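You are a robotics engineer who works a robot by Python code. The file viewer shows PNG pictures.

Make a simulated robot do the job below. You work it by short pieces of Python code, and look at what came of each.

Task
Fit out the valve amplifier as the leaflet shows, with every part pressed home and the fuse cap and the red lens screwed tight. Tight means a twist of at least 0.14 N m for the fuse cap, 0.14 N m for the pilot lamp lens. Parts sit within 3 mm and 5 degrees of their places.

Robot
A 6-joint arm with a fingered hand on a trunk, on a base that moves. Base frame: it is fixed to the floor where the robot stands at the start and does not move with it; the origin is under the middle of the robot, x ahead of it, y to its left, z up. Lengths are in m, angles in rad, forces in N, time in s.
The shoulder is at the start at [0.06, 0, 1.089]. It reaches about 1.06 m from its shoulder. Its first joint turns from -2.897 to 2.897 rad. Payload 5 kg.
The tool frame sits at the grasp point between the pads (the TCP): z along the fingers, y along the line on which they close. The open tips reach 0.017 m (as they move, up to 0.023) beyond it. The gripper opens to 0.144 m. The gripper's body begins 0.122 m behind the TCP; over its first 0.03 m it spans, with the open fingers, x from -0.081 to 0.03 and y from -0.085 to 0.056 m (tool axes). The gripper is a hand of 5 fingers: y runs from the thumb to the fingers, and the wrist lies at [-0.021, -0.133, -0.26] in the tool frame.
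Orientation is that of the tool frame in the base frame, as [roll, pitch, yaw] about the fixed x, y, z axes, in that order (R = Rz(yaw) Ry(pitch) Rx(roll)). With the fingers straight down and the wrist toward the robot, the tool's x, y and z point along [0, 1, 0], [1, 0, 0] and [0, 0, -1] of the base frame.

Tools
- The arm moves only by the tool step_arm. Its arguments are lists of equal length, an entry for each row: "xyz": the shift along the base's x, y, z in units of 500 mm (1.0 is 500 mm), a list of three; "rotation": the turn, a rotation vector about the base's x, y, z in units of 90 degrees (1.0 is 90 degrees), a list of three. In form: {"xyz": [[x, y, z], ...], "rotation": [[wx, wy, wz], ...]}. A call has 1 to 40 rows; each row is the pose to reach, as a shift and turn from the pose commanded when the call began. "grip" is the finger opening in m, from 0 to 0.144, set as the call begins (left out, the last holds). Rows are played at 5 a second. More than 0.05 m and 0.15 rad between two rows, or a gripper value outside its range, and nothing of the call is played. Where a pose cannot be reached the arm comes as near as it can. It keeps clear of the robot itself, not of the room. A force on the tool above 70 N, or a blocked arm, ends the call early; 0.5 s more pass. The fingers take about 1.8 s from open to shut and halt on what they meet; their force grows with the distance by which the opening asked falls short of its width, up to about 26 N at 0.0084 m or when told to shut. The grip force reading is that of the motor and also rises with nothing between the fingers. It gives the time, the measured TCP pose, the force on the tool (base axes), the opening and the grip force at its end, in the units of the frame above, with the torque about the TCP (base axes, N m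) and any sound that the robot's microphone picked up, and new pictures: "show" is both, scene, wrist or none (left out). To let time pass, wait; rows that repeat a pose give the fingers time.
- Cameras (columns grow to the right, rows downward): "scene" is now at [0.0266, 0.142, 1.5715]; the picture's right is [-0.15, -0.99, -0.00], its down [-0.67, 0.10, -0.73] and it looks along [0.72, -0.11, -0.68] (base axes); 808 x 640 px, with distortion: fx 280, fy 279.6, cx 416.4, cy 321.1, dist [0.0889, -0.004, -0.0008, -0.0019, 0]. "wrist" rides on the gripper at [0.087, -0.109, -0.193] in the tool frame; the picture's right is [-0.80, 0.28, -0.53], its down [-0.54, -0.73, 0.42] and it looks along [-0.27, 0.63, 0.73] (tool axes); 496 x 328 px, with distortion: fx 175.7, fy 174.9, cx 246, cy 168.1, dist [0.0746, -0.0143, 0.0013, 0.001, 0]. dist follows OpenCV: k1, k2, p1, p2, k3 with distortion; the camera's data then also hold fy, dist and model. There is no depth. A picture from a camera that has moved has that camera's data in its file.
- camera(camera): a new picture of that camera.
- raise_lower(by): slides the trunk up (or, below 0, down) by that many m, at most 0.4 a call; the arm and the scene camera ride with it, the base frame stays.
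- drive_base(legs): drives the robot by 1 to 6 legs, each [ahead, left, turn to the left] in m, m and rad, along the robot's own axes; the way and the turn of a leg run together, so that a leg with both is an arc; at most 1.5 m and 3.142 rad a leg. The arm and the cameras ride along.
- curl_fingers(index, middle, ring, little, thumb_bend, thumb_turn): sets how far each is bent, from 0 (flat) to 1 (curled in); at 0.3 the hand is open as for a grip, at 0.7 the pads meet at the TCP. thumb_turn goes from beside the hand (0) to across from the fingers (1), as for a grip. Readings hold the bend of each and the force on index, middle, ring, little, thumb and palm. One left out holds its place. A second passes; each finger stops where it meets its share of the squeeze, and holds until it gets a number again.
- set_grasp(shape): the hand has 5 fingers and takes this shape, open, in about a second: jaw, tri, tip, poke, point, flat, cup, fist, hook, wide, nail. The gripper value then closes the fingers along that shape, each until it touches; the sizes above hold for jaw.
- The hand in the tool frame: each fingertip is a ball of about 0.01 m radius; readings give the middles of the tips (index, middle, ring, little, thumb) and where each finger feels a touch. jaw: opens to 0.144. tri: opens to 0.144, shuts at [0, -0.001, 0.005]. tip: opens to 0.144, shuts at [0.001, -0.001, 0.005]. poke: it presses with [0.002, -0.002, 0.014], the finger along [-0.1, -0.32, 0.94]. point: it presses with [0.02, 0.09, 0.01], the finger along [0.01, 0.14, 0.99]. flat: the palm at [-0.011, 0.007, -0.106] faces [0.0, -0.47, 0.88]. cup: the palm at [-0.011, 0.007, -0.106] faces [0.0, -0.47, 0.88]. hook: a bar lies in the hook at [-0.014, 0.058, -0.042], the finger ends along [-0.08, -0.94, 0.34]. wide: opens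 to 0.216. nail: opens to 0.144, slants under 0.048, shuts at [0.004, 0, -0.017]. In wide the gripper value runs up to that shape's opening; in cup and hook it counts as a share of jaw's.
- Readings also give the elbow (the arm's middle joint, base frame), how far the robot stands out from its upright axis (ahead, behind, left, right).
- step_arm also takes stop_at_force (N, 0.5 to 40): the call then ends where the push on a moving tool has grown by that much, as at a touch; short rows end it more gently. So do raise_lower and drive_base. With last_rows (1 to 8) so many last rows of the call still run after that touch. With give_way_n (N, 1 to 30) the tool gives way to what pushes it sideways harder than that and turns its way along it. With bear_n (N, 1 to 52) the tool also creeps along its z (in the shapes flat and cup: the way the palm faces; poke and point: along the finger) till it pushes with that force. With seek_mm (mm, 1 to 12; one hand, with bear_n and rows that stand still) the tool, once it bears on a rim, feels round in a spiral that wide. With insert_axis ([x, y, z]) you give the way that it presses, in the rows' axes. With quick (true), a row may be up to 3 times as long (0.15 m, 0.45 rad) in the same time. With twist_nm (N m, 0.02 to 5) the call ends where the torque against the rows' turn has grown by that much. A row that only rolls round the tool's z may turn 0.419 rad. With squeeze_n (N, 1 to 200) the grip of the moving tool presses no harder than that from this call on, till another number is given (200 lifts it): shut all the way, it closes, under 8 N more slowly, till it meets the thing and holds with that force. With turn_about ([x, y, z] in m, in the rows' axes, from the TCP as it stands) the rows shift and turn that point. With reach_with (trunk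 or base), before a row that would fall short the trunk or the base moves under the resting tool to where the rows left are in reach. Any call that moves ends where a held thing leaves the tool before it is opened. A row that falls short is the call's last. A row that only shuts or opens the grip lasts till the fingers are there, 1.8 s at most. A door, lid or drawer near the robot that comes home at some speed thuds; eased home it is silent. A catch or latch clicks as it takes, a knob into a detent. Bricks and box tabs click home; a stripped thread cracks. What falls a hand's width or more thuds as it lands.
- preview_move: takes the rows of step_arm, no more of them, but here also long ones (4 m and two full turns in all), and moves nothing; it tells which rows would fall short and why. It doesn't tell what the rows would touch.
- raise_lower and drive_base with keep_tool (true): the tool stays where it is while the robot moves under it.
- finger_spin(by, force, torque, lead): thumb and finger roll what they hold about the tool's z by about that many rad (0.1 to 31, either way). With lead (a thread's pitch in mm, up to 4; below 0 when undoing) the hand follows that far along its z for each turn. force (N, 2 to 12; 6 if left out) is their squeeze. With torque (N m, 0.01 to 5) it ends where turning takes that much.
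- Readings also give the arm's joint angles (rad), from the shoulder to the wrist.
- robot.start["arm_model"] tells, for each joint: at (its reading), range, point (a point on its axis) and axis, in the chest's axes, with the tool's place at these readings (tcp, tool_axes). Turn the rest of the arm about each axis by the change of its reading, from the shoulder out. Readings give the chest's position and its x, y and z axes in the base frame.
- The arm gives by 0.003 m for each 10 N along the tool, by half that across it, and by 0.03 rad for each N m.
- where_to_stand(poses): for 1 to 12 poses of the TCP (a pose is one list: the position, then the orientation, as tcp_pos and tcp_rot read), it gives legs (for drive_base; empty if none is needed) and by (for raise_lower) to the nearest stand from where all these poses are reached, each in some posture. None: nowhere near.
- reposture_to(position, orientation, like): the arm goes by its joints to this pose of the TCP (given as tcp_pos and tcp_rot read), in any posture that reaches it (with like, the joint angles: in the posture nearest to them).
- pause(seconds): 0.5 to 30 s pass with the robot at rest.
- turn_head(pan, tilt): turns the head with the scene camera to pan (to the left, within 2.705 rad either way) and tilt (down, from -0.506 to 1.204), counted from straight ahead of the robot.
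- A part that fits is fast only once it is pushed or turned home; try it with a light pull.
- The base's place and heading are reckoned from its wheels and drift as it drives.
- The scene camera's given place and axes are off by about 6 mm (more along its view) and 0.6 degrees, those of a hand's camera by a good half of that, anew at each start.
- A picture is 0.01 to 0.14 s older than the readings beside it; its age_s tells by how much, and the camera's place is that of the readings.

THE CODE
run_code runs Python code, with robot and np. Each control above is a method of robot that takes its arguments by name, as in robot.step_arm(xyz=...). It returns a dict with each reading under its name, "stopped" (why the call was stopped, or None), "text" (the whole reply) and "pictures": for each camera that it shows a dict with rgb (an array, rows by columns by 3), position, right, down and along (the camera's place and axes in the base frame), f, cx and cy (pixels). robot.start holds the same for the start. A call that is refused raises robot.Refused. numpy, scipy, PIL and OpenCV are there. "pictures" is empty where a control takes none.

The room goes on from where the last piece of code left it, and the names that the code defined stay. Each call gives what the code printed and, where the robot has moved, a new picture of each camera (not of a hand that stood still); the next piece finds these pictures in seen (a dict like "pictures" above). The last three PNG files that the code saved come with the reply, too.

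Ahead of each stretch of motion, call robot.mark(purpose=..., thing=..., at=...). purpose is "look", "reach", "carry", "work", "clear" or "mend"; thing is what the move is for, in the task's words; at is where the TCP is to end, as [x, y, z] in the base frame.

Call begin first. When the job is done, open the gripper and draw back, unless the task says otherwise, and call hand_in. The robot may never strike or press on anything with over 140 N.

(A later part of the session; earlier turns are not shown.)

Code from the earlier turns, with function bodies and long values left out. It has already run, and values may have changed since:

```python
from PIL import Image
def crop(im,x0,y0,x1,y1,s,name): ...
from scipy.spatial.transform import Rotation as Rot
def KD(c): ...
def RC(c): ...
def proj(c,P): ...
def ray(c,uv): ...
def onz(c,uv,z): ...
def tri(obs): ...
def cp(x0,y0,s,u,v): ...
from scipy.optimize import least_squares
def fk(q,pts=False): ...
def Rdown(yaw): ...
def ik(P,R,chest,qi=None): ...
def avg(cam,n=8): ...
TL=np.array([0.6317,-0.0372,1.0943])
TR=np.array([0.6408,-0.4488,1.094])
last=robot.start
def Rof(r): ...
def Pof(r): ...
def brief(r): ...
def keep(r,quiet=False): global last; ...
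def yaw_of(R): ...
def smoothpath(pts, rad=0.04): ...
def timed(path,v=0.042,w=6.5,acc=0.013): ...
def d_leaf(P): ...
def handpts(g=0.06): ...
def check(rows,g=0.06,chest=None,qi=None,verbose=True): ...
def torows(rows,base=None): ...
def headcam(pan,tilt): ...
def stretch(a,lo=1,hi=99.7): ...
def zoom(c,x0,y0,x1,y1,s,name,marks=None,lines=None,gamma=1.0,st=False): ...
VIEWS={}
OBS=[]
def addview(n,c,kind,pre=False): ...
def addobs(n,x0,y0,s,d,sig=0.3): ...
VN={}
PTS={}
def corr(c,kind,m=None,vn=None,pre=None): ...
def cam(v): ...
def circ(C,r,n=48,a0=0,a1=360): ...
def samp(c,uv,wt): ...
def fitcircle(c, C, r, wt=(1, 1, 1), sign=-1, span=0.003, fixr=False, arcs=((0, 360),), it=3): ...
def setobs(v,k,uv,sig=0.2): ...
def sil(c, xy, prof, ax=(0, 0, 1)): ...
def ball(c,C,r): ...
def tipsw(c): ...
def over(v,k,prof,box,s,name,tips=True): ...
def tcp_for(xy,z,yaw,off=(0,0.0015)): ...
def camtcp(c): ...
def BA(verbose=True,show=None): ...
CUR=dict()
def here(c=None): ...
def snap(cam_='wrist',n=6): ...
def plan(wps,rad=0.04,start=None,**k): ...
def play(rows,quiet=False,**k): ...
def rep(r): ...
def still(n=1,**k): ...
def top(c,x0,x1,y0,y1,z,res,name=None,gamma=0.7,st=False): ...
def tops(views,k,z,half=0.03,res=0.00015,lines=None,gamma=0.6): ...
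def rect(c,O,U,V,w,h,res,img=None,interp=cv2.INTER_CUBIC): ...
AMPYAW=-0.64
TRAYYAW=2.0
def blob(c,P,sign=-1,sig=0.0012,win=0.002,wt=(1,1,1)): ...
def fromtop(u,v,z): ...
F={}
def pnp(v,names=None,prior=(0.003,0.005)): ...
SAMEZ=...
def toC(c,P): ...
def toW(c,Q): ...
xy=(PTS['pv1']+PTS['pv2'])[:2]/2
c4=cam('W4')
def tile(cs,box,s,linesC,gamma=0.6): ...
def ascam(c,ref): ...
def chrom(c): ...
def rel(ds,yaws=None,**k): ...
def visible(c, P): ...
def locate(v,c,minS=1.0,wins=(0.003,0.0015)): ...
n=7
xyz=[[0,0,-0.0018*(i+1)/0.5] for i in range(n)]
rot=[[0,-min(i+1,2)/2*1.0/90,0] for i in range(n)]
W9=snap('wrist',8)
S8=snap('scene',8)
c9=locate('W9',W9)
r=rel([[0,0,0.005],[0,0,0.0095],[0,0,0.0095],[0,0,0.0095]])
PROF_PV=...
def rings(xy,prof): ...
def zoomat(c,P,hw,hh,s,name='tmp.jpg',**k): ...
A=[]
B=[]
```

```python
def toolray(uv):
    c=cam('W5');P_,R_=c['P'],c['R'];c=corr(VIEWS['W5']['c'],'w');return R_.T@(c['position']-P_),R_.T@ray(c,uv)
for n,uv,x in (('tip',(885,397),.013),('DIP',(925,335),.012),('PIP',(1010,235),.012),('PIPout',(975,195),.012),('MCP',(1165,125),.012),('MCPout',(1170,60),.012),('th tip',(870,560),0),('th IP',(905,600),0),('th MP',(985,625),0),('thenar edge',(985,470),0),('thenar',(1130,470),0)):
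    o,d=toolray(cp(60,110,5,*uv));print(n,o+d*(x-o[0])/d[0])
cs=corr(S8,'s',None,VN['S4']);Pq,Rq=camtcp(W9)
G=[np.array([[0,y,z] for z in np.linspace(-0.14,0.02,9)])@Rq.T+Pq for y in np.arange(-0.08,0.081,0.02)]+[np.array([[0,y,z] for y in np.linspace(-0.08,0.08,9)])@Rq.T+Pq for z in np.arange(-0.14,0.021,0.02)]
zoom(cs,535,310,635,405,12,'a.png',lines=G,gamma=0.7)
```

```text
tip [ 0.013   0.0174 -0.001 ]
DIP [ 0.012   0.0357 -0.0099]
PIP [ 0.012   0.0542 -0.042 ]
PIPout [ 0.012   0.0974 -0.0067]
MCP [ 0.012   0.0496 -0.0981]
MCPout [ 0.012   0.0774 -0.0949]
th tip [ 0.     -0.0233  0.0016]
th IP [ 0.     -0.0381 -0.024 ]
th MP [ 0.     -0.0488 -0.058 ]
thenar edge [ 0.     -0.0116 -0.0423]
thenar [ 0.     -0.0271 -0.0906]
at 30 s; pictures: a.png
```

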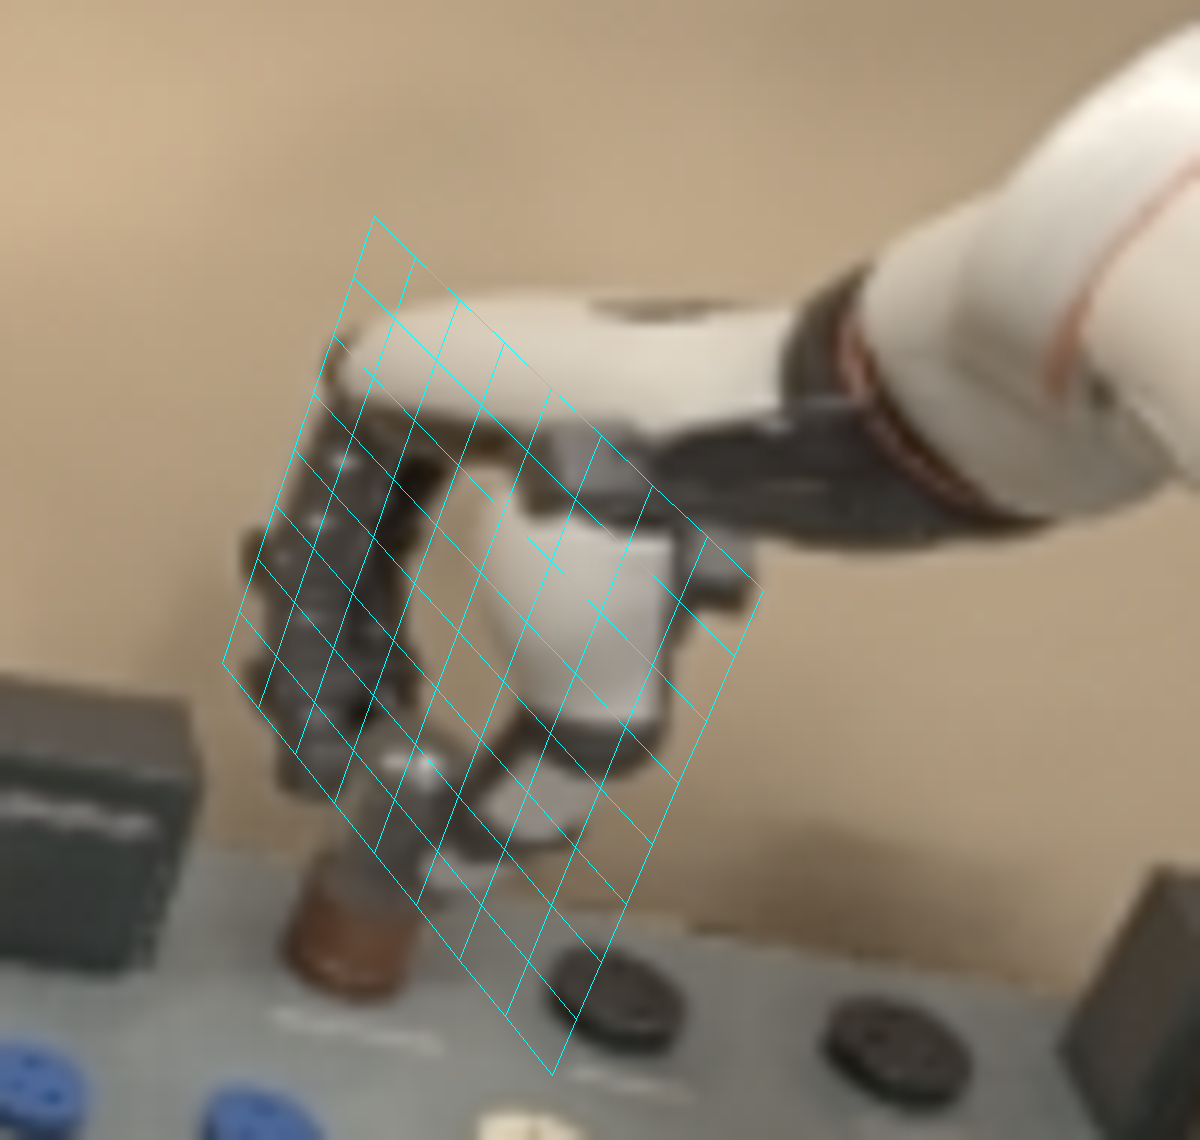

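```python
def handpts(g=0.03,shape='tri'):
    t=g/2+0.01; d=t-0.017; L=[]
    def chain(pts,n=3):
        pts=np.array(pts,float)
        for a,b in zip(pts[:-1],pts[1:]):
            for s in np.linspace(0,1,n,endpoint=False): L.append(a+(b-a)*s)
        L.append(pts[-1])
    ext=lambda x,xm:[(x,t,0.005,0.010),(x,0.033+0.9*d,-0.012,0.0115),(xm*0.6+x*0.4,0.047+0.58*d,-0.043,0.013),(xm,0.04,-0.098,0.016)]
    cur=lambda x,dz:[(x,-0.008,-0.085+dz,0.010),(x,-0.006,-0.066+dz,0.0115),(x,0.018,-0.058+dz,0.013),(x-0.002,0.038,-0.1+dz,0.016)]
    if shape=='tri': chain(ext(0.0125,0.014));chain(ext(-0.0125,-0.012))
    else: chain(ext(0.001,0.014));chain(cur(-0.015,0.003))
    chain(cur(-0.036,0));chain(cur(-0.057,-0.008))
    dt=t+0.002-0.024
    chain([(0,-t-0.002,0.004,0.0105),(0,-0.038-0.73*dt,-0.022,0.0135),(0,-0.049-0.35*dt,-0.058,0.015),(0,-0.045-0.2*dt,-0.09,0.025)])
    for x in (-0.062,-0.025,0.014):
        for y,z in ((0.03,-0.11),(-0.01,-0.135),(-0.05,-0.15),(-0.06,-0.17),(-0.03,-0.17)): L.append((x,y,z,0.02))
    L+=[(0.087,-0.109,-0.193,0.025),(0.05,-0.11,-0.2,0.022),(-0.021,-0.09,-0.205,0.05),(-0.021,-0.133,-0.26,0.065)]
    return np.array(L)
ZT=0.834;ZB=0.8435
PROF=dict(pv=[(0,.015),(.022,.0155),(.04,.0185),(.055,.021),(.063,.0195),(.072,.015),(.086,.0145),(.094,.010),(.099,.003)],rect=[(0,.015),(.068,.015),(.077,.011),(.082,.003)],cap=[(0,.014),(.058,.014)],sv=[(0,.011),(.045,.011),(.053,.007),(.057,.002)],sh=[(0,.019),(.064,.019)],k=[(0,.013),(.015,.012)],fcap=[(0,.013),(.027,.013)],fuse=[(0,.009),(.015,.009),(.016,.005),(.035,.005)],lens=[(0,.012),(.01,.011),(.018,.003)])
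OBJ={}
for k in ('pv1','pv2','cap1','cap2','sv1','sv2','sv3'): OBJ[k]=(k[:-1],PTS[k][:2].copy(),ZB)
for k in ('sh1','sh2','sh3','k1','k2','k3','k4','k5'): OBJ[k]=(k[:-1],PTS[k][:2].copy(),ZT)
for k in ('fcap','fuse','lens'): OBJ[k]=(k,PTS[k][:2].copy(),ZT)
OBJ['rect']=('rect',PTS['Sb'][:2].copy(),0.8875)
BOX=dict(T1=((0.931,-0.079,0.87),(0.970,-0.014,0.948)),T1b=((0.919,-0.073,0.87),(0.982,-0.02,0.941)),T2=((0.929,-0.373,0.87),(0.968,-0.307,0.948)),T2b=((0.917,-0.367,0.87),(0.98,-0.313,0.941)),chassis=((0.772,-0.387,0.83),(0.985,-0.005,0.877)),table=((0.44,-0.5,0.8),(1.03,0.56,ZT)),rim=((0.48,0.519,0.83),(0.82,0.53,0.842)))
LEAF=dict(TL=PTS['LTL'].copy(),BL=PTS['LBL'].copy(),TR=PTS['LTL']+TR-TL)
def dobj(W,kind,xy,z0):
    pr=np.array(PROF[kind]);zz=np.arange(0,pr[-1,0]+1e-4,0.001);rr=np.interp(zz,pr[:,0],pr[:,1]);rho=np.hypot(W[:,0]-xy[0],W[:,1]-xy[1])
    dr=rho[:,None]-rr;dz=W[:,2:3]-z0-zz
    d=np.hypot(np.maximum(dr,0),dz).min(1);return d
def clear(p,g,skip=(),shape='tri',held=None,objs=None,R=None):
    H=handpts(g,shape)
    if held: # (kind, tool z of its bottom)
        pr=np.array(PROF[held[0]]);zz=np.linspace(0.004,pr[-1,0]-0.008,6);H=np.r_[H,[(0,0,held[1]-z,np.interp(z,pr[:,0],pr[:,1])) for z in zz]]
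    R=Rdown(p[3]) if R is None else R
    W=H[:,:3]@R.T+p[:3];rr=H[:,3];o={}
    for k,v in (OBJ if objs is None else objs).items():
        if k not in skip and np.hypot(*(v[1]-p[:2]))<0.2: o[k]=(dobj(W,*v)-rr).min()
    for k,(lo,hi) in BOX.items():
        if k not in skip: o[k]=(np.linalg.norm(np.maximum(np.maximum(np.array(lo)-W,W-np.array(hi)),0),axis=1)-rr).min()
    o['leaf']=(d_leaf(W)-rr).min();o['lwall']=(0.56-W[:,1]-rr).min();o['bwall']=(1.033-W[:,0]-rr).min();o['shelf']=(np.hypot(np.maximum(0.76-W[:,0],0),np.maximum(1.41-W[:,2],0))-rr).min()
    return o
def worst(o,n=3): return [(k,round(v*1000)) for k,v in sorted(o.items(),key=lambda t:t[1])[:n]]
def check(rows,g=0.03,skip=(),shape='tri',held=None,verbose=True):
    chest=np.array(last['chest position']);q=np.array(last['joint angles']);Q=[q];em=0;best={}
    for i,p in enumerate(rows):
        q,e=ik(p[:3],Rdown(p[3]),chest,q);Q.append(q);em=max(em,e);PP=fk(q,True)[2]+chest
        o=clear(p,g,skip,shape,held);o['leaf_arm']=(d_leaf(np.array([PP[5]+(PP[3]-PP[5])*t for t in np.linspace(0,1,12)]))-0.06).min()
        for k,v in o.items():
            if k not in best or v<best[k][0]: best[k]=(v,i)
    Q=np.array(Q)
    if verbose: print('rows',len(rows),'ikerr %.4f'%em,[(k,round(v[0]*1000),v[1]) for k,v in sorted(best.items(),key=lambda t:t[1][0])[:5]],'min|q6| %.2f'%np.abs(Q[:,5]).min(),'dq',np.round(np.abs(np.diff(Q,axis=0)).max(0),2),'qend',np.round(Q[-1],2))
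    return Q
def yawscan(xy,z,g,yaws,skip=(),objs=None,shape='tri'):
    for y in yaws:
        p=np.r_[xy[:2],z,y];q,e=ik(p[:3],Rdown(y),np.array(last['chest position']),np.array([-np.arctan2(xy[1],xy[0]-0.17),0.6,0,1.5,np.clip((y-np.degrees(np.arctan2(xy[1],xy[0]-0.17)))/40,-1,1),0.7,-np.radians(y-np.degrees(np.arctan2(xy[1],xy[0]-0.17)))*1.5]))
        print('  yaw',y,worst(clear(p,g,skip,shape,objs=objs)),'ik %.3f'%e,np.round(q[[3,4,5,6]],2))
print('Sp1');yawscan(PTS['Sp1'],0.949,0.056,(-20,0,10,20))
O2=dict(OBJ);O2['pv2']=('pv',PTS['Sp1'][:2],0.8875)
print('Sp2');yawscan(PTS['Sp2'],0.949,0.056,(-20,0,10,20),objs=O2)
print('pv1');yawscan(PTS['pv1'],0.905,0.06,(-10,0,10,20),skip=['pv1'])
print('pv2');yawscan(PTS['pv2'],0.905,0.06,(-10,0,10,20),skip=['pv2'])
```

```text
Sp1
  yaw -20 [('bwall', 12), ('rect', 40), ('chassis', 57)] ik 0.000 [ 1.19 -0.27  0.65 -0.01]
  yaw 0 [('bwall', 13), ('rect', 39), ('chassis', 57)] ik 0.000 [ 1.12  0.14  0.74 -0.73]
  yaw 10 [('bwall', 12), ('rect', 32), ('chassis', 57)] ik 0.000 [ 1.04  0.24  0.87 -1.02]
  yaw 20 [('bwall', 12), ('rect', 25), ('chassis', 57)] ik 0.000 [ 0.93  0.27  1.03 -1.27]
Sp2
  yaw -20 [('bwall', 12), ('T2', 13), ('T2b', 15)] ik 0.000 [ 1.08 -0.18  0.7  -0.19]
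  yaw 0 [('bwall', 13), ('T2', 27), ('T2b', 28)] ik 0.000 [ 0.97  0.15  0.85 -0.85]
  yaw 10 [('bwall', 11), ('pv2', 28), ('T2', 32)] ik 0.000 [ 0.86  0.22  0.99 -1.11]
  yaw 20 [('bwall', 12), ('pv2', 21), ('T2', 25)] ik 0.000 [ 0.69  0.22  1.18 -1.34]
pv1
  yaw -10 [('lwall', 3), ('cap1', 39), ('k2', 50)] ik 0.000 [ 1.41 -1.    0.9   1.17]
  yaw 0 [('lwall', 20), ('cap1', 32), ('k2', 51)] ik 0.000 [ 1.48 -0.92  0.74  1.05]
  yaw 10 [('cap1', 26), ('lwall', 40), ('k2', 54)] ik 0.000 [ 1.52 -0.8   0.59  0.86]
  yaw 20 [('cap1', 23), ('table', 56), ('k2', 57)] ik 0.000 [ 1.55 -0.59  0.47  0.56]
pv2
  yaw -10 [('cap2', 25), ('table', 56), ('k5', 68)] ik 0.000 [ 1.92 -0.98  0.47  1.13]
  yaw 0 [('cap2', 30), ('table', 56), ('k5', 64)] ik 0.000 [ 1.94 -0.77  0.33  0.83]
  yaw 10 [('cap2', 37), ('table', 56), ('k5', 61)] ik 0.000 [ 1.94 -0.29  0.24  0.23]
  yaw 20 [('cap2', 44), ('table', 56), ('k5', 59)] ik 0.000 [ 1.93  0.32  0.26 -0.56]
at 30 s; pictures: none, as the robot has not moved
```

```python
def truepose(v):
    c=VIEWS[v]['c'];vn=VN.get(v,np.zeros(6));return c['P']+vn[:3],Rot.from_rotvec(vn[3:]).as_matrix()@c['R']
def play(rows,base=None,quiet=False,**k):
    assert len(rows)<=40,len(rows)
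    base=here() if base is None else base
    xyz,rot=torows(rows,base); r=keep(robot.step_arm(xyz=xyz,rotation=rot,**k),True); here()
    if not quiet: rep(r);print('   aim',rows[-1],'err',np.round((CUR['P']-rows[-1][:3])*1000,1))
    return r
def st_(base): return np.r_[base[0],yaw_of(base[1])]
def release(gr,thing,**k):
    robot.mark(purpose='clear',thing=thing,at=(CUR['P']+[0,0,0.06]).tolist());return still(1,grip=gr,**k)
def planv(wps,base,rad=0.04,slow_end=0.03,slow_start=0.0,v=0.045,w=7.0,acc=0.014,vs=0.014):
    # like plan, but slower over the last (and first) centimetres
    path=smoothpath([st_(base)]+list(wps),rad);d=np.diff(path,axis=0);ds=np.maximum(np.linalg.norm(d[:,:3],axis=1),np.abs(d[:,3])/w*v)+1e-9
    s=np.r_[0,np.cumsum(ds)];L=s[-1];u=np.linspace(0,L,800);vm=np.full(800,v)
    vm[u>L-slow_end]=vs;vm[u<slow_start]=vs;vm[0]=vm[-1]=0.002;du=u[1]
    for i in range(1,800): vm[i]=min(vm[i],np.sqrt(vm[i-1]**2+2*acc*du))
    for i in range(798,-1,-1): vm[i]=min(vm[i],np.sqrt(vm[i+1]**2+2*acc*du))
    t=np.r_[0,np.cumsum(du/((vm[1:]+vm[:-1])/2))];n=max(int(np.ceil(t[-1])),1);uu=np.interp(np.arange(1,n+1)*t[-1]/n,t,u)
    return np.array([np.interp(uu,s,path[:,k]) for k in range(4)]).T
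r=release(0.05,'brown-based valve')
c=locate('W10',snap('wrist'));base=truepose('W10')
g=tcp_for(PTS['pv2'],0.905,12.6,(0,0.001))
rows=planv([np.r_[base[0][:2],1.02,20],np.r_[g[:2],1.02,12.6],g],base,rad=0.05)
check(rows,0.055,skip=());
```

```text
t 31.8 P [ 0.9484 -0.1303  0.9415] yaw 20.0 tilt [-0.06  0.3 ] F [0.5, 0.18, -0.62] T [0.01, 0.04, 0.01] w 0.0509 gf 0.0 ff [0.0, 0.0, 0.1, 0.0, 0.1, 0.0] stop None
W10 pnp [ 2.1  0.5 -0.6  1.6  0.8  2.3] rms 0.09 n 31
rows 16 ikerr 0.0000 [('pv2', 8, 15), ('bwall', 10, 1), ('rect', 13, 0), ('T1', 19, 0), ('T1b', 22, 0)] min|q6| 0.23 dq [0.08 0.11 0.   0.16 0.1  0.1  0.19] qend [-0.24  0.35  0.    1.94 -0.12  0.23  0.02]
at 32 s; pictures: scene, wrist
```

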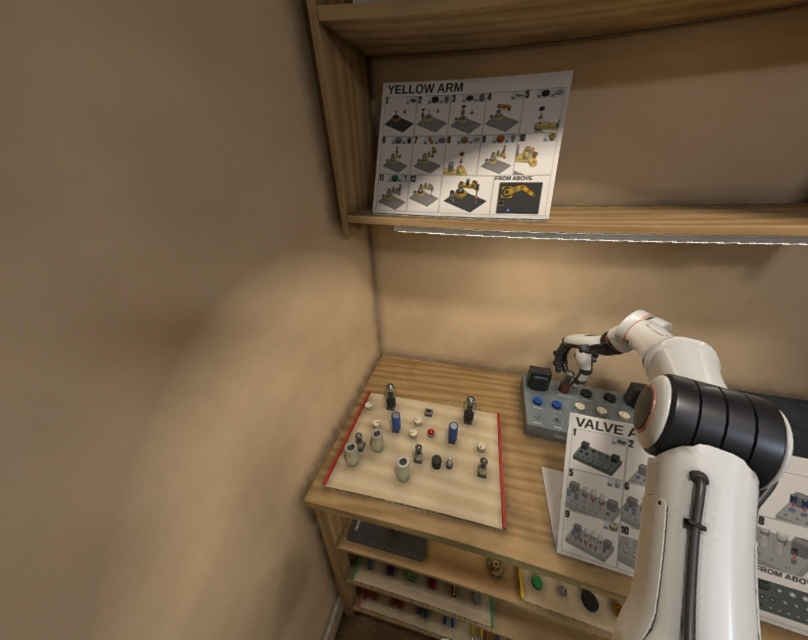

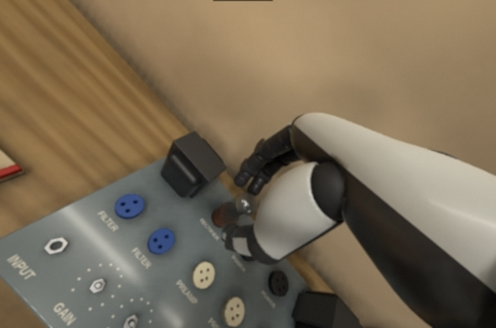

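```python
robot.mark(purpose='reach',thing='first black-based valve',at=g[:3].tolist())
r=play(rows,base,grip=0.056)
W11=snap('wrist');addview('W11',W11,'w');c=cam('W11')
TRAYF=dict(k1=(.012,(1,1,1)),k2=(.012,(1,1,1)),k3=(.012,(1,1,1)),k4=(.012,(1,1,1)),k5=(.012,(1,1,1)),cap1=(.0106,(1,.5,0)),cap2=(.0106,(1,.5,0)))
def locate_tray(v,c,skip=()):
    addview(v,c,'w');VN.pop(v,None)
    for span in (0.003,0.002):
        cc=cam(v);OBS[:]=[o for o in OBS if not(o[0]==v and o[1] in TRAYF)];used=[]
        for k,(r0,wt) in TRAYF.items():
            if k in skip: continue
            ring=circ(PTS[k],r0,12);uv=proj(cc,ring)
            if not all(visible(cc,q) for q in ring) or uv.min()<3 or uv[:,0].max()>492 or uv[:,1].max()>324: continue
            C,rr,e=fitcircle(cc,PTS[k],r0,wt,span=span)
            if abs(rr-r0)<0.0006 and e<0.0003: setobs(v,k,proj(cc,C)[0],0.15);used.append(k)
        if used: out=pnp(v,prior=(0.001,0.002))
    if used: print(v,'pnp',np.round(out[0],1),'rms %.2f n %d'%out[1:],used)
    return cam(v)
c=locate_tray('W11',W11)
P_,R_=truepose('W11');print('true',P_,'part in tool',R_.T@(np.r_[PTS['pv2'][:2],P_[2]]-P_))
zoom(c,0,60,330,328,4,'a.png',marks=[PTS[k] for k in TRAYF],gamma=0.75)
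Pq=np.r_[PTS['pv2'][:2],0.89]
zoomat(c,Pq,45,40,11,'b.png',lines=[circ([Pq[0],Pq[1],z],r_) for z,r_ in((ZB,.0145),(0.866,.0155),(0.899,.021))]+[ball(c,PTS['pv2'],0.0145)],st=True);
```

```text
t 36.2 P [0.7731 0.1692 0.905 ] yaw 12.5 tilt [ 0.06 -0.27] F [-0.2, -0.5, 0.5] T [-0.04, 0.0, 0.01] w 0.0554 gf 0.1 ff [0.0, 0.0, 0.0, 0.1, 0.1, 0.0] stop None
   aim [ 0.7743  0.1681  0.905  12.6   ] err [-1.1  1.1 -0. ]
W11 pnp [-0.  -1.2 -0.5  1.6  0.2 -0.7] rms 0.10 n 4 ['k3', 'k4', 'k5', 'cap2']
true [0.7731 0.168  0.9045] part in tool [-0.0001  0.0022  0.    ]
at 36 s; pictures: scene, wrist, a.png, b.png
```

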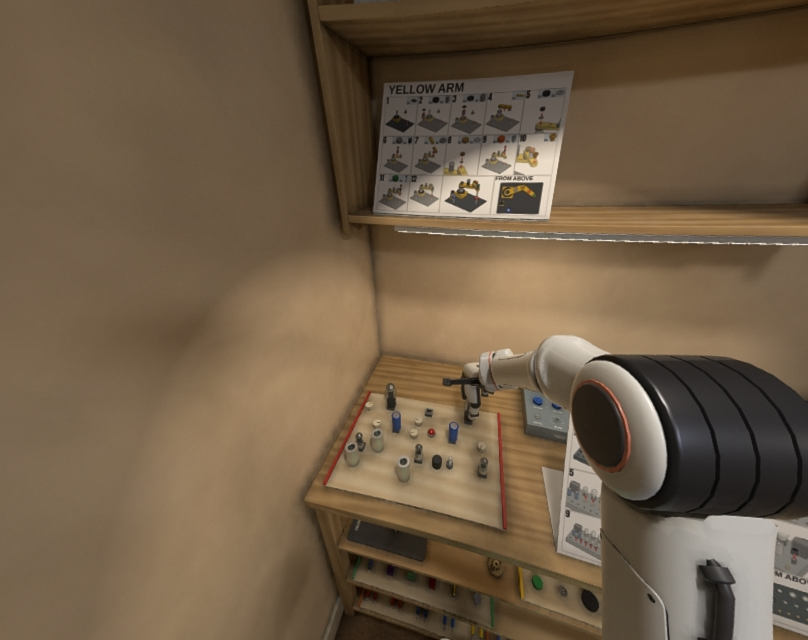

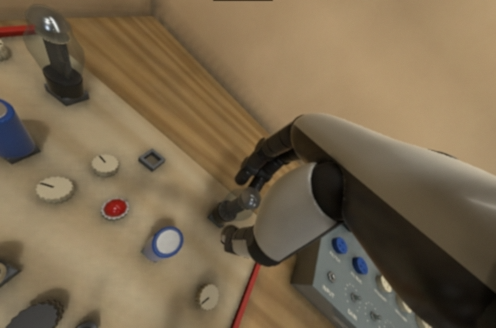

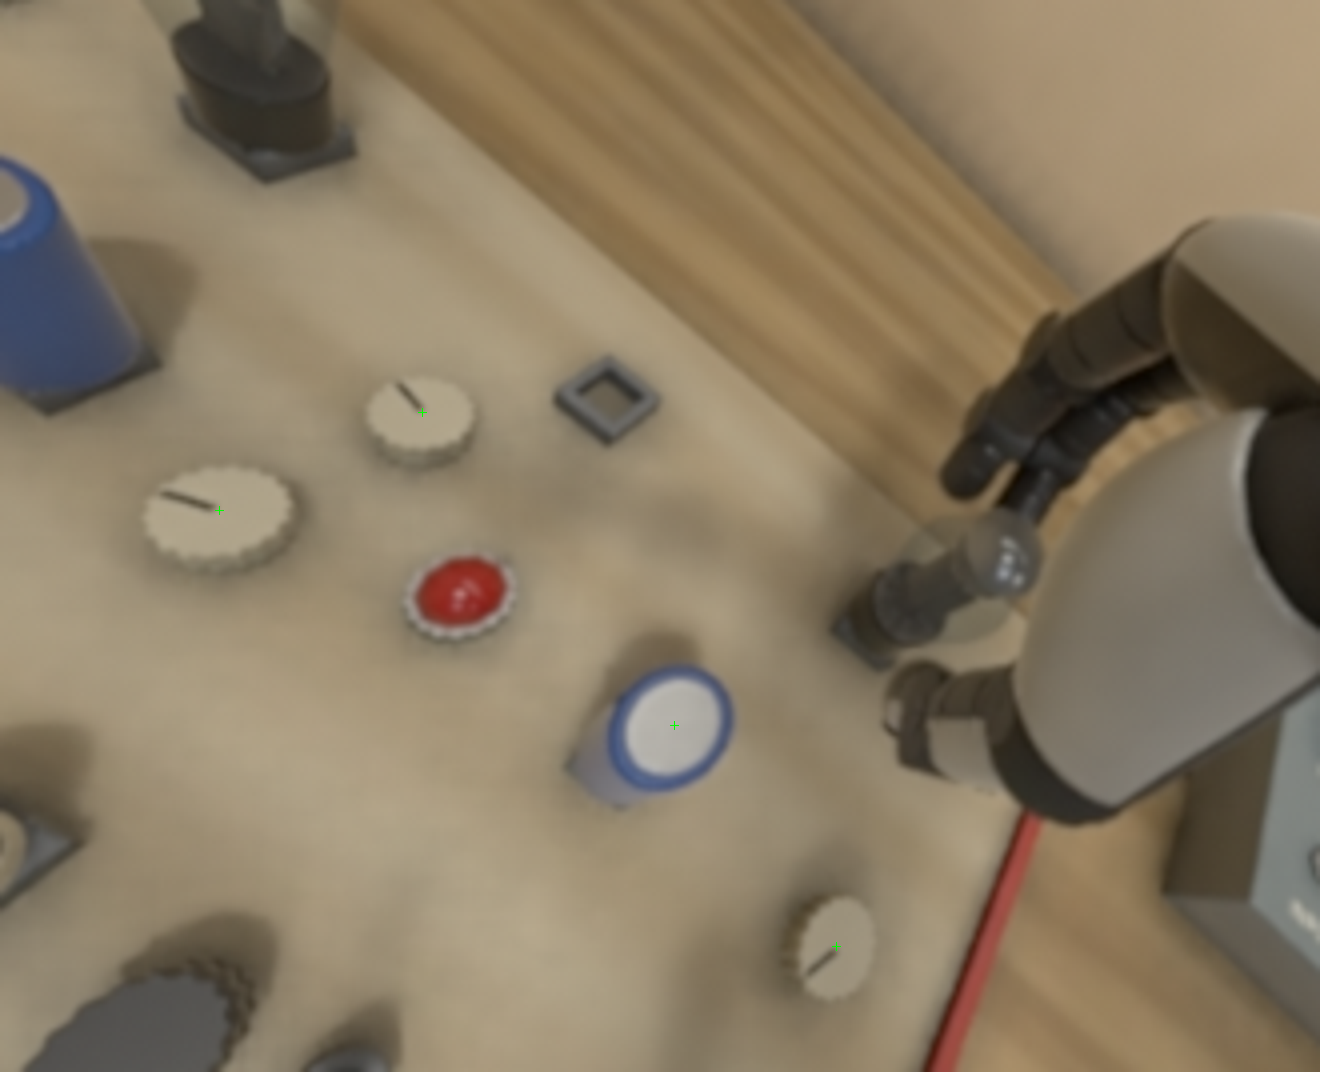

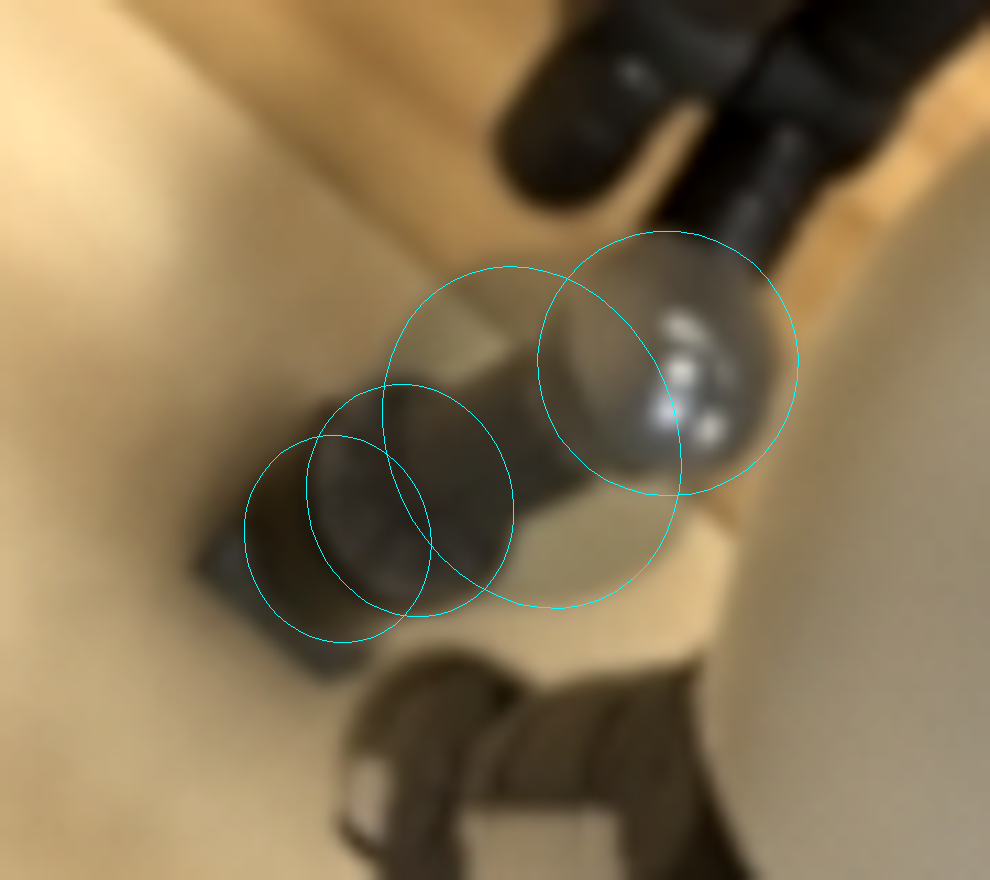

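```python
d=R_@np.array([0,0.0015,0]);d[2]=0
r=rel([d,d,d,d,d,d],grip=0.0);print(r['fingertips'])
W12=snap('wrist');c12=locate_tray('W12',W12)
def ballfit(r):
    T=np.array(r['fingertips'])[[0,1,4],:2];s=least_squares(lambda x:np.hypot(*(T-x[:2]).T)-x[2],[0,0,.025]);return s.x
print('ball',ballfit(r));P_,R_=truepose('W12');print('true',P_,'part in tool',R_.T@(np.r_[PTS['pv2'][:2],P_[2]]-P_))
def pvlines(Pq,z0): return [circ([Pq[0],Pq[1],z0+z],r_) for z,r_ in((0,.0145),(0.0225,.0155),(0.0555,.021))]
zoomat(c12,Pq,45,40,11,'b.png',lines=pvlines(Pq,ZB)+[ball(c12,PTS['pv2'],0.0145)],st=True);
```

```text
t 37.9 P [0.7748 0.168  0.9052] yaw 12.6 tilt [ 0.12 -0.28] F [0.04, 0.1, 0.21] T [-0.04, -0.02, 0.0] w 0.034 gf 25.4 ff [11.3, 11.6, 0.0, 0.0, 22.0, 0.1] stop None
[[0.0127, 0.0257, 0.0049], [-0.0125, 0.0256, 0.0049], [-0.0347, -0.0103, -0.0847], [-0.0506, -0.0102, -0.0933], [-0.0006, -0.0267, 0.0044]]
W12 pnp [-0.2 -0.6 -1.2  1.6  0.5 -1.4] rms 0.13 n 4 ['k3', 'k4', 'k5', 'cap2']
ball [0.0002 0.001  0.0277]
true [0.7746 0.1673 0.904 ] part in tool [ 0.0009  0.0008 -0.    ]
at 38 s; pictures: scene, wrist, b.png
```

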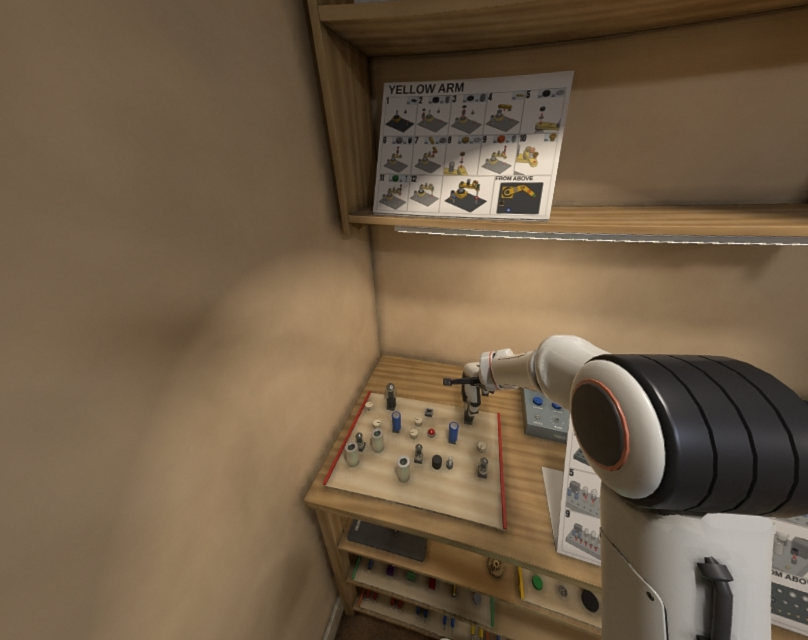

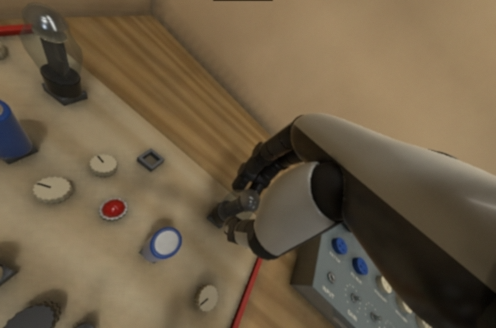

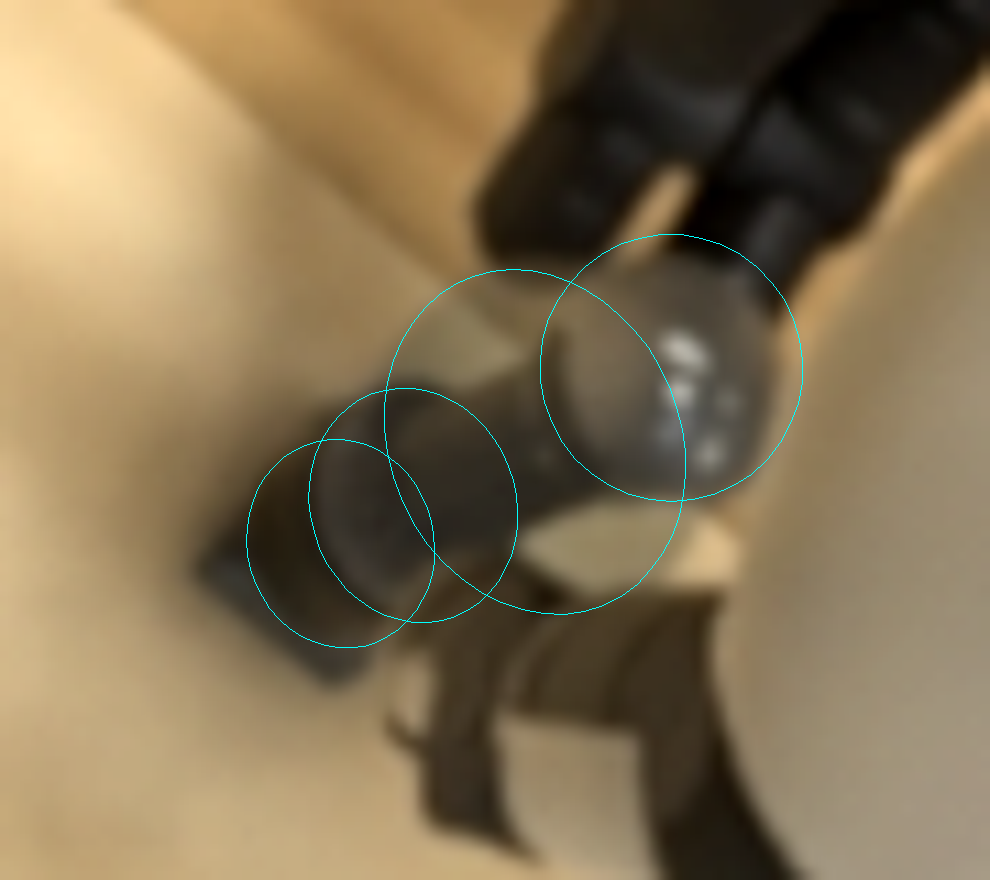

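```python
base=truepose('W12');REF=dict(c=c12,xy=PTS['pv2'][:2].copy(),yaw=yaw_of(base[1]))
BC=toC(c12,np.r_[REF['xy'],ZB])[0]; offT=base[1].T@(np.r_[REF['xy'],ZB]-base[0]);print(offT)
yw=REF['yaw']+AMPYAW-TRAYYAW
g=tcp_for(PTS['Sp1'],PTS['Sp1'][2]+offT[2]+0.019,yw,offT[:2])
rows=planv([np.r_[base[0][:2],0.995,REF['yaw']],(0.875,-0.11,1.0,yw),np.r_[g[:2],1.0,yw],g],base,rad=[0.05,0.08,0.025],slow_start=0.012,slow_end=0.015)
del OBJ['pv2']
check(rows[3:],0.034,held=('pv',offT[2]+0.01));
```

```text
[0.0011 0.0008 0.0605]
rows 12 ikerr 0.0000 [('chassis', 8, 11), ('rect', 18, 7), ('bwall', 19, 11), ('T1b', 37, 6), ('T1', 43, 6)] min|q6| 0.23 dq [0.08 0.11 0.   0.18 0.1  0.23 0.24] qend [ 0.36  0.83  0.    1.01  0.21  0.91 -1.01]
at 38 s; pictures: none, as the robot has not moved
```

```python
robot.mark(purpose='carry',thing='first black-based valve',at=g[:3].tolist())
r=play(rows,base);print(r['fingertips'],ballfit(r))
HID={'hSb'}
W13=snap('wrist',10);c13=locate('W13',W13)
Bn=toW(c13,BC)[0];print('base',Bn,'socket',PTS['Sp1'],(PTS['Sp1']-Bn)*1000)
def cmp_hand(cs,ref,xy,levels,name,res=0.00015):
    Image.fromarray(np.vstack([np.hstack([tops([ascam(c,ref)],np.r_[xy,0],z,res=res,lines=[circ(np.r_[xy,0],r_)]) for c in cs]) for z,r_ in levels])).save(name)
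cmp_hand([W12,W13],c12,REF['xy'],[(ZB,.0145),(0.927,.0135)],'a.png',res=0.0001)
top(c13,0.76,0.98,-0.39,-0.09,PTS['Sp1'][2],0.0002,'b.png');
```

```text
t 42.0 P [ 0.9469 -0.1979  0.9691] yaw 10.0 tilt [ 0.24 -0.13] F [-0.6, 0.4, -1.0] T [0.05, 0.03, -0.04] w 0.0328 gf 25.7 ff [11.6, 10.7, 0.1, 0.1, 22.5, 0.0] stop None
   aim [ 0.9474 -0.1986  0.967   9.8331] err [-0.5  0.7  2.1]
[[0.0125, 0.0246, 0.0046], [-0.0125, 0.0256, 0.0049], [-0.0353, -0.007, -0.0929], [-0.0513, -0.0076, -0.1004], [-0.0006, -0.0267, 0.0044]] [-0.001   0.0007  0.0274]
W13 pnp [ 1.3  0.9 -1.2  0.9  1.4 -0.5] rms 0.10 n 40
base [ 0.949  -0.1958  0.9074] socket [ 0.948  -0.1974  0.8875] [ -0.9938  -1.5127 -19.8245]
at 42 s; pictures: scene, wrist, a.png, b.png
```

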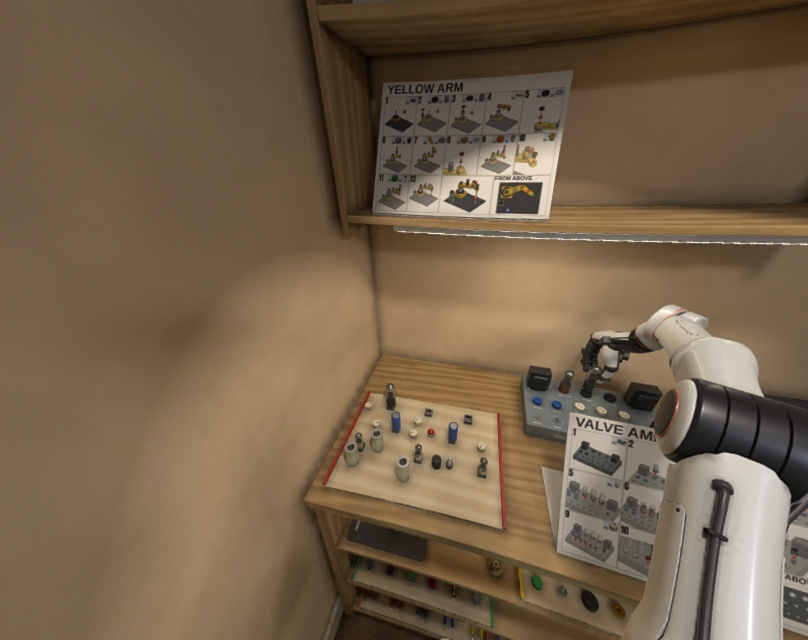

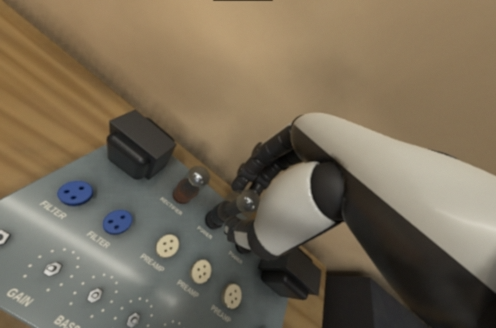

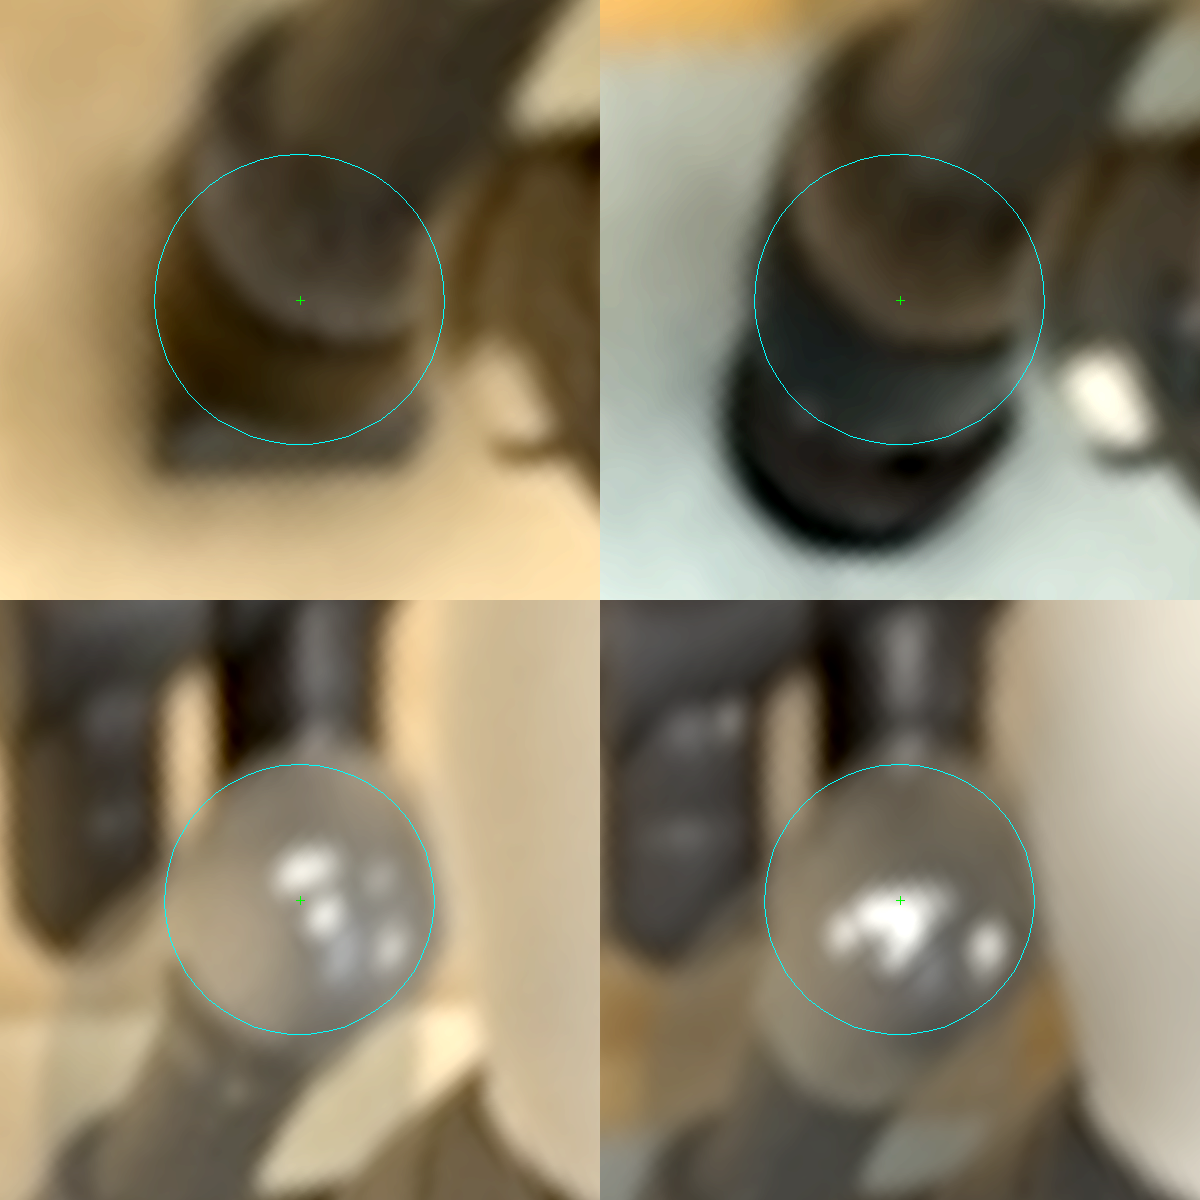

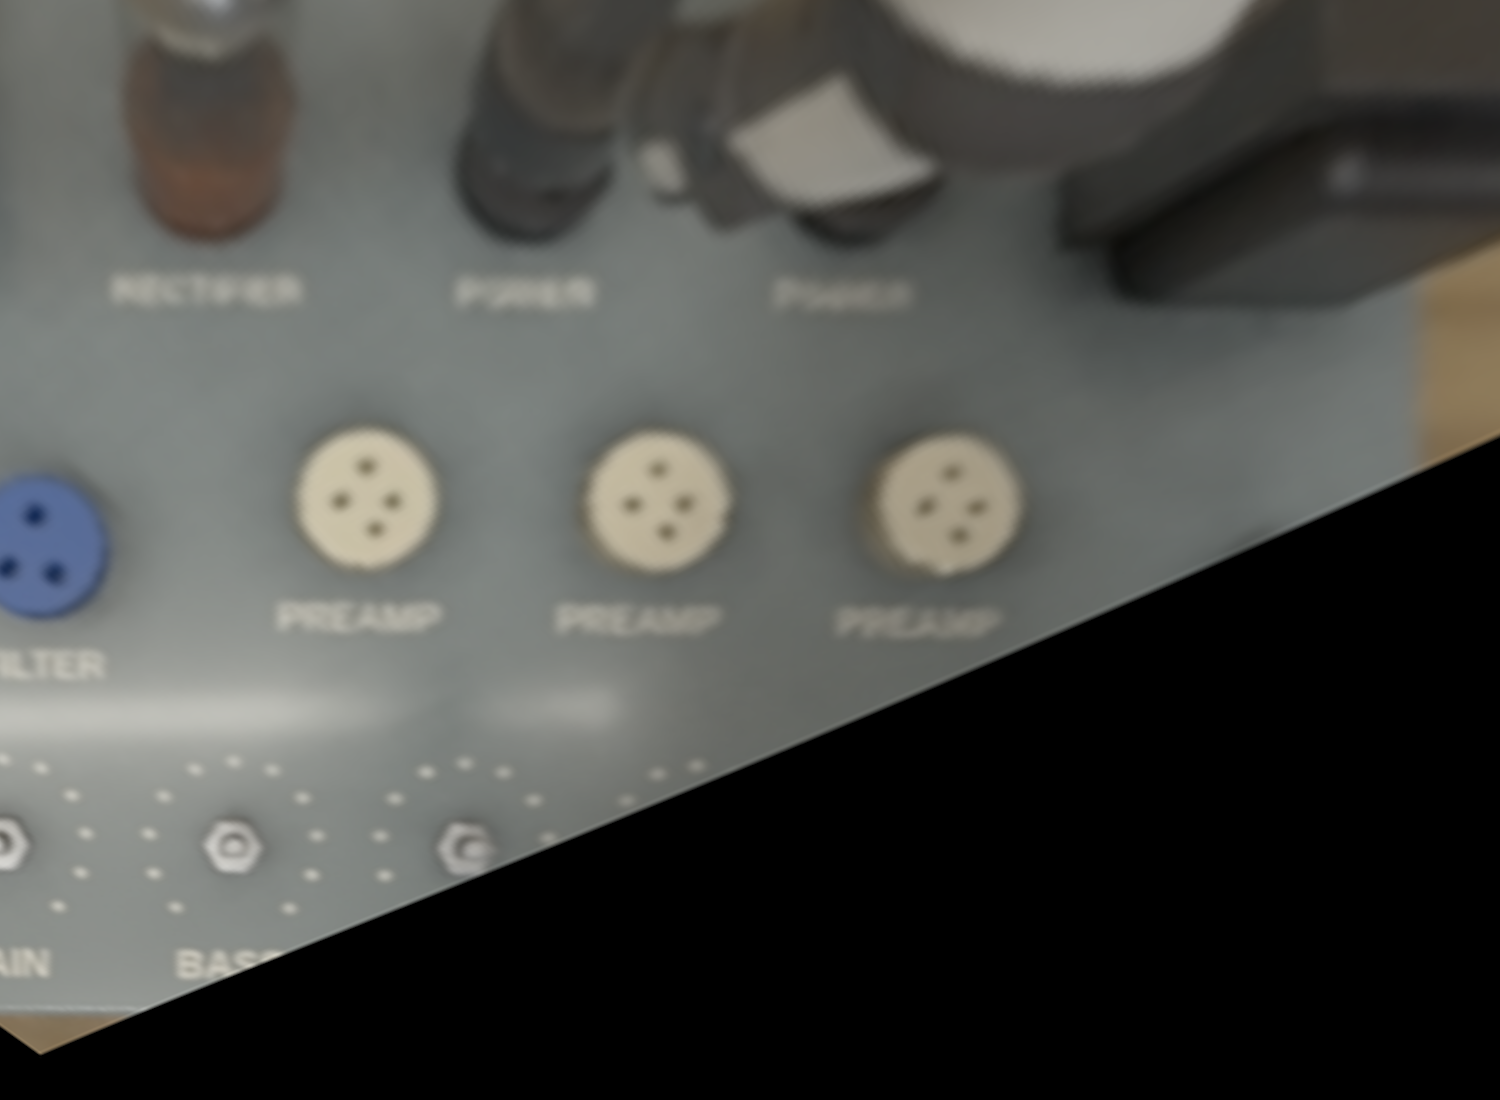

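```python
for s,L in dict(Sp1=[(992,103),(956,152),(1026,154),(1005,189)],Sp2=[(1323,108),(1287,154),(1358,156),(1338,191)]).items():
    for i,(u,v) in enumerate(L):
        n='h%s_%d'%(s,i);P_=np.array([0.98-v*0.0002,-u*0.0002,PTS['Sb'][2]]);Bs=[]
        for vv in ('W6','W7','W8'):
            B,sc=blob(cam(vv),P_,-1)
            if B is not None and sc>0.5: Bs.append(B);setobs(vv,n,proj(cam(vv),B)[0],0.2)
        if Bs: PTS[n]=np.mean(Bs,0);F[n]=PTS[n];SAMEZ[-3].append(n)
def sock(s):
    return (PTS['h%s_1'%s]+PTS['h%s_2'%s])/2
print(sock('Sp1'),sock('Sp2'),SAMEZ[-3])
d=sock('Sp1')-(Bn+[-0.0005,0.0002,0]);print(d)
HID|={'hSp1'}
robot.mark(purpose='work',thing='first black-based valve',at=(CUR['P']+d).tolist())
r=rel([[d[0]*0.7,d[1]*0.7,-0.004],[d[0],d[1],-0.008]])
c14=locate('W14',snap('wrist'));print(toW(c14,BC)[0]+[-0.0005,0.0002,0]-sock('Sp1'))
```

```text
[ 0.9493 -0.1982  0.8875] [ 0.9487 -0.2645  0.8875] ['Sb', 'Sp1', 'Sp2', 'hSb_0', 'hSb_1', 'hSb_2', 'hSb_3', 'hSp1_0', 'hSp1_1', 'hSp1_2', 'hSp1_3', 'hSp2_0', 'hSp2_1', 'hSp2_2', 'hSp2_3']
[ 0.0008 -0.0026 -0.0199]
t 42.7 P [ 0.9503 -0.1985  0.96  ] yaw 9.9 tilt [ 0.14 -0.05] F [0.4, -0.9, -1.2] T [-0.01, -0.02, 0.02] w 0.0328 gf 26.0 ff [11.6, 10.8, 0.0, 0.1, 22.5, 0.0] stop None
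W14 pnp [-0.1 -1.2  0.4 -0.6  0.8  0.3] rms 0.11 n 40
[ 0.001  -0.0002  0.0124]
at 43 s; pictures: scene, wrist
```

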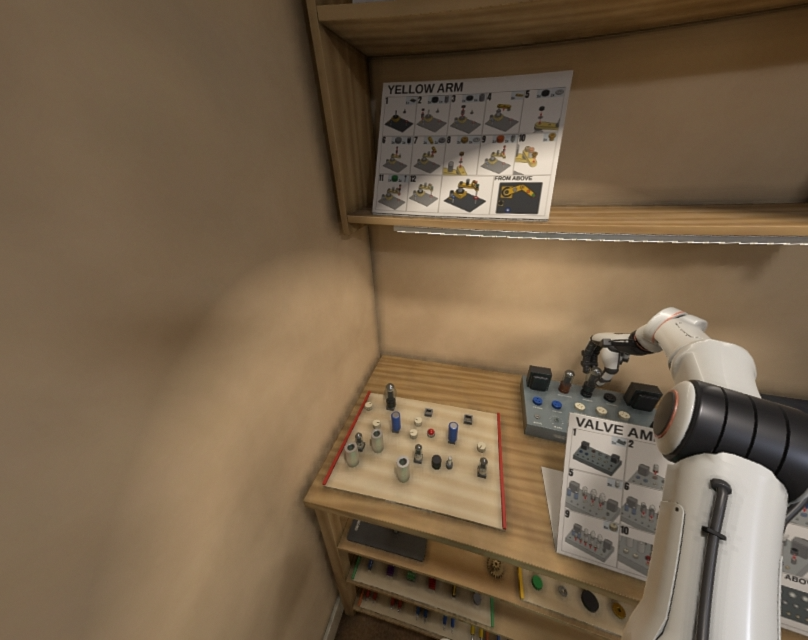

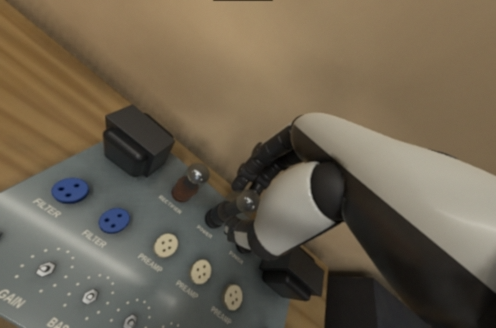

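```python
dx,dy=-0.0009,0.0001
r=rel([[dx,dy,-0.001*z] for z in (1.5,3.5,5.5,7.5,9.5,11.5,13.5)],stop_at_force=7)
c15=locate('W15',snap('wrist'));print(toW(c15,BC)[0]+[-0.0005,0.0002,0]-sock('Sp1'))
```

```text
t 44.7 P [ 0.9483 -0.201   0.9546] yaw 10.0 tilt [ 0.08 -0.12] F [0.3, -0.1, 1.5] T [0.0, 0.09, -0.03] w 0.033 gf 25.8 ff [12.1, 10.7, 0.1, 0.1, 23.9, 0.1] stop stopped in row 7: the force on the tool changed by as much as was asked; the commanded pose now lies on the row's line, as far along as the tool got
    {'stopped in row 7': "the force on the tool changed by as much as was asked; the commanded pose now lies on the row's line, as far along as the tool got"}
W15 pnp [ 0.4  0.9 -0.3  0.1  1.5 -0.3] rms 0.10 n 40
[-0.0005 -0.0006  0.0063]
at 45 s; pictures: scene, wrist
```

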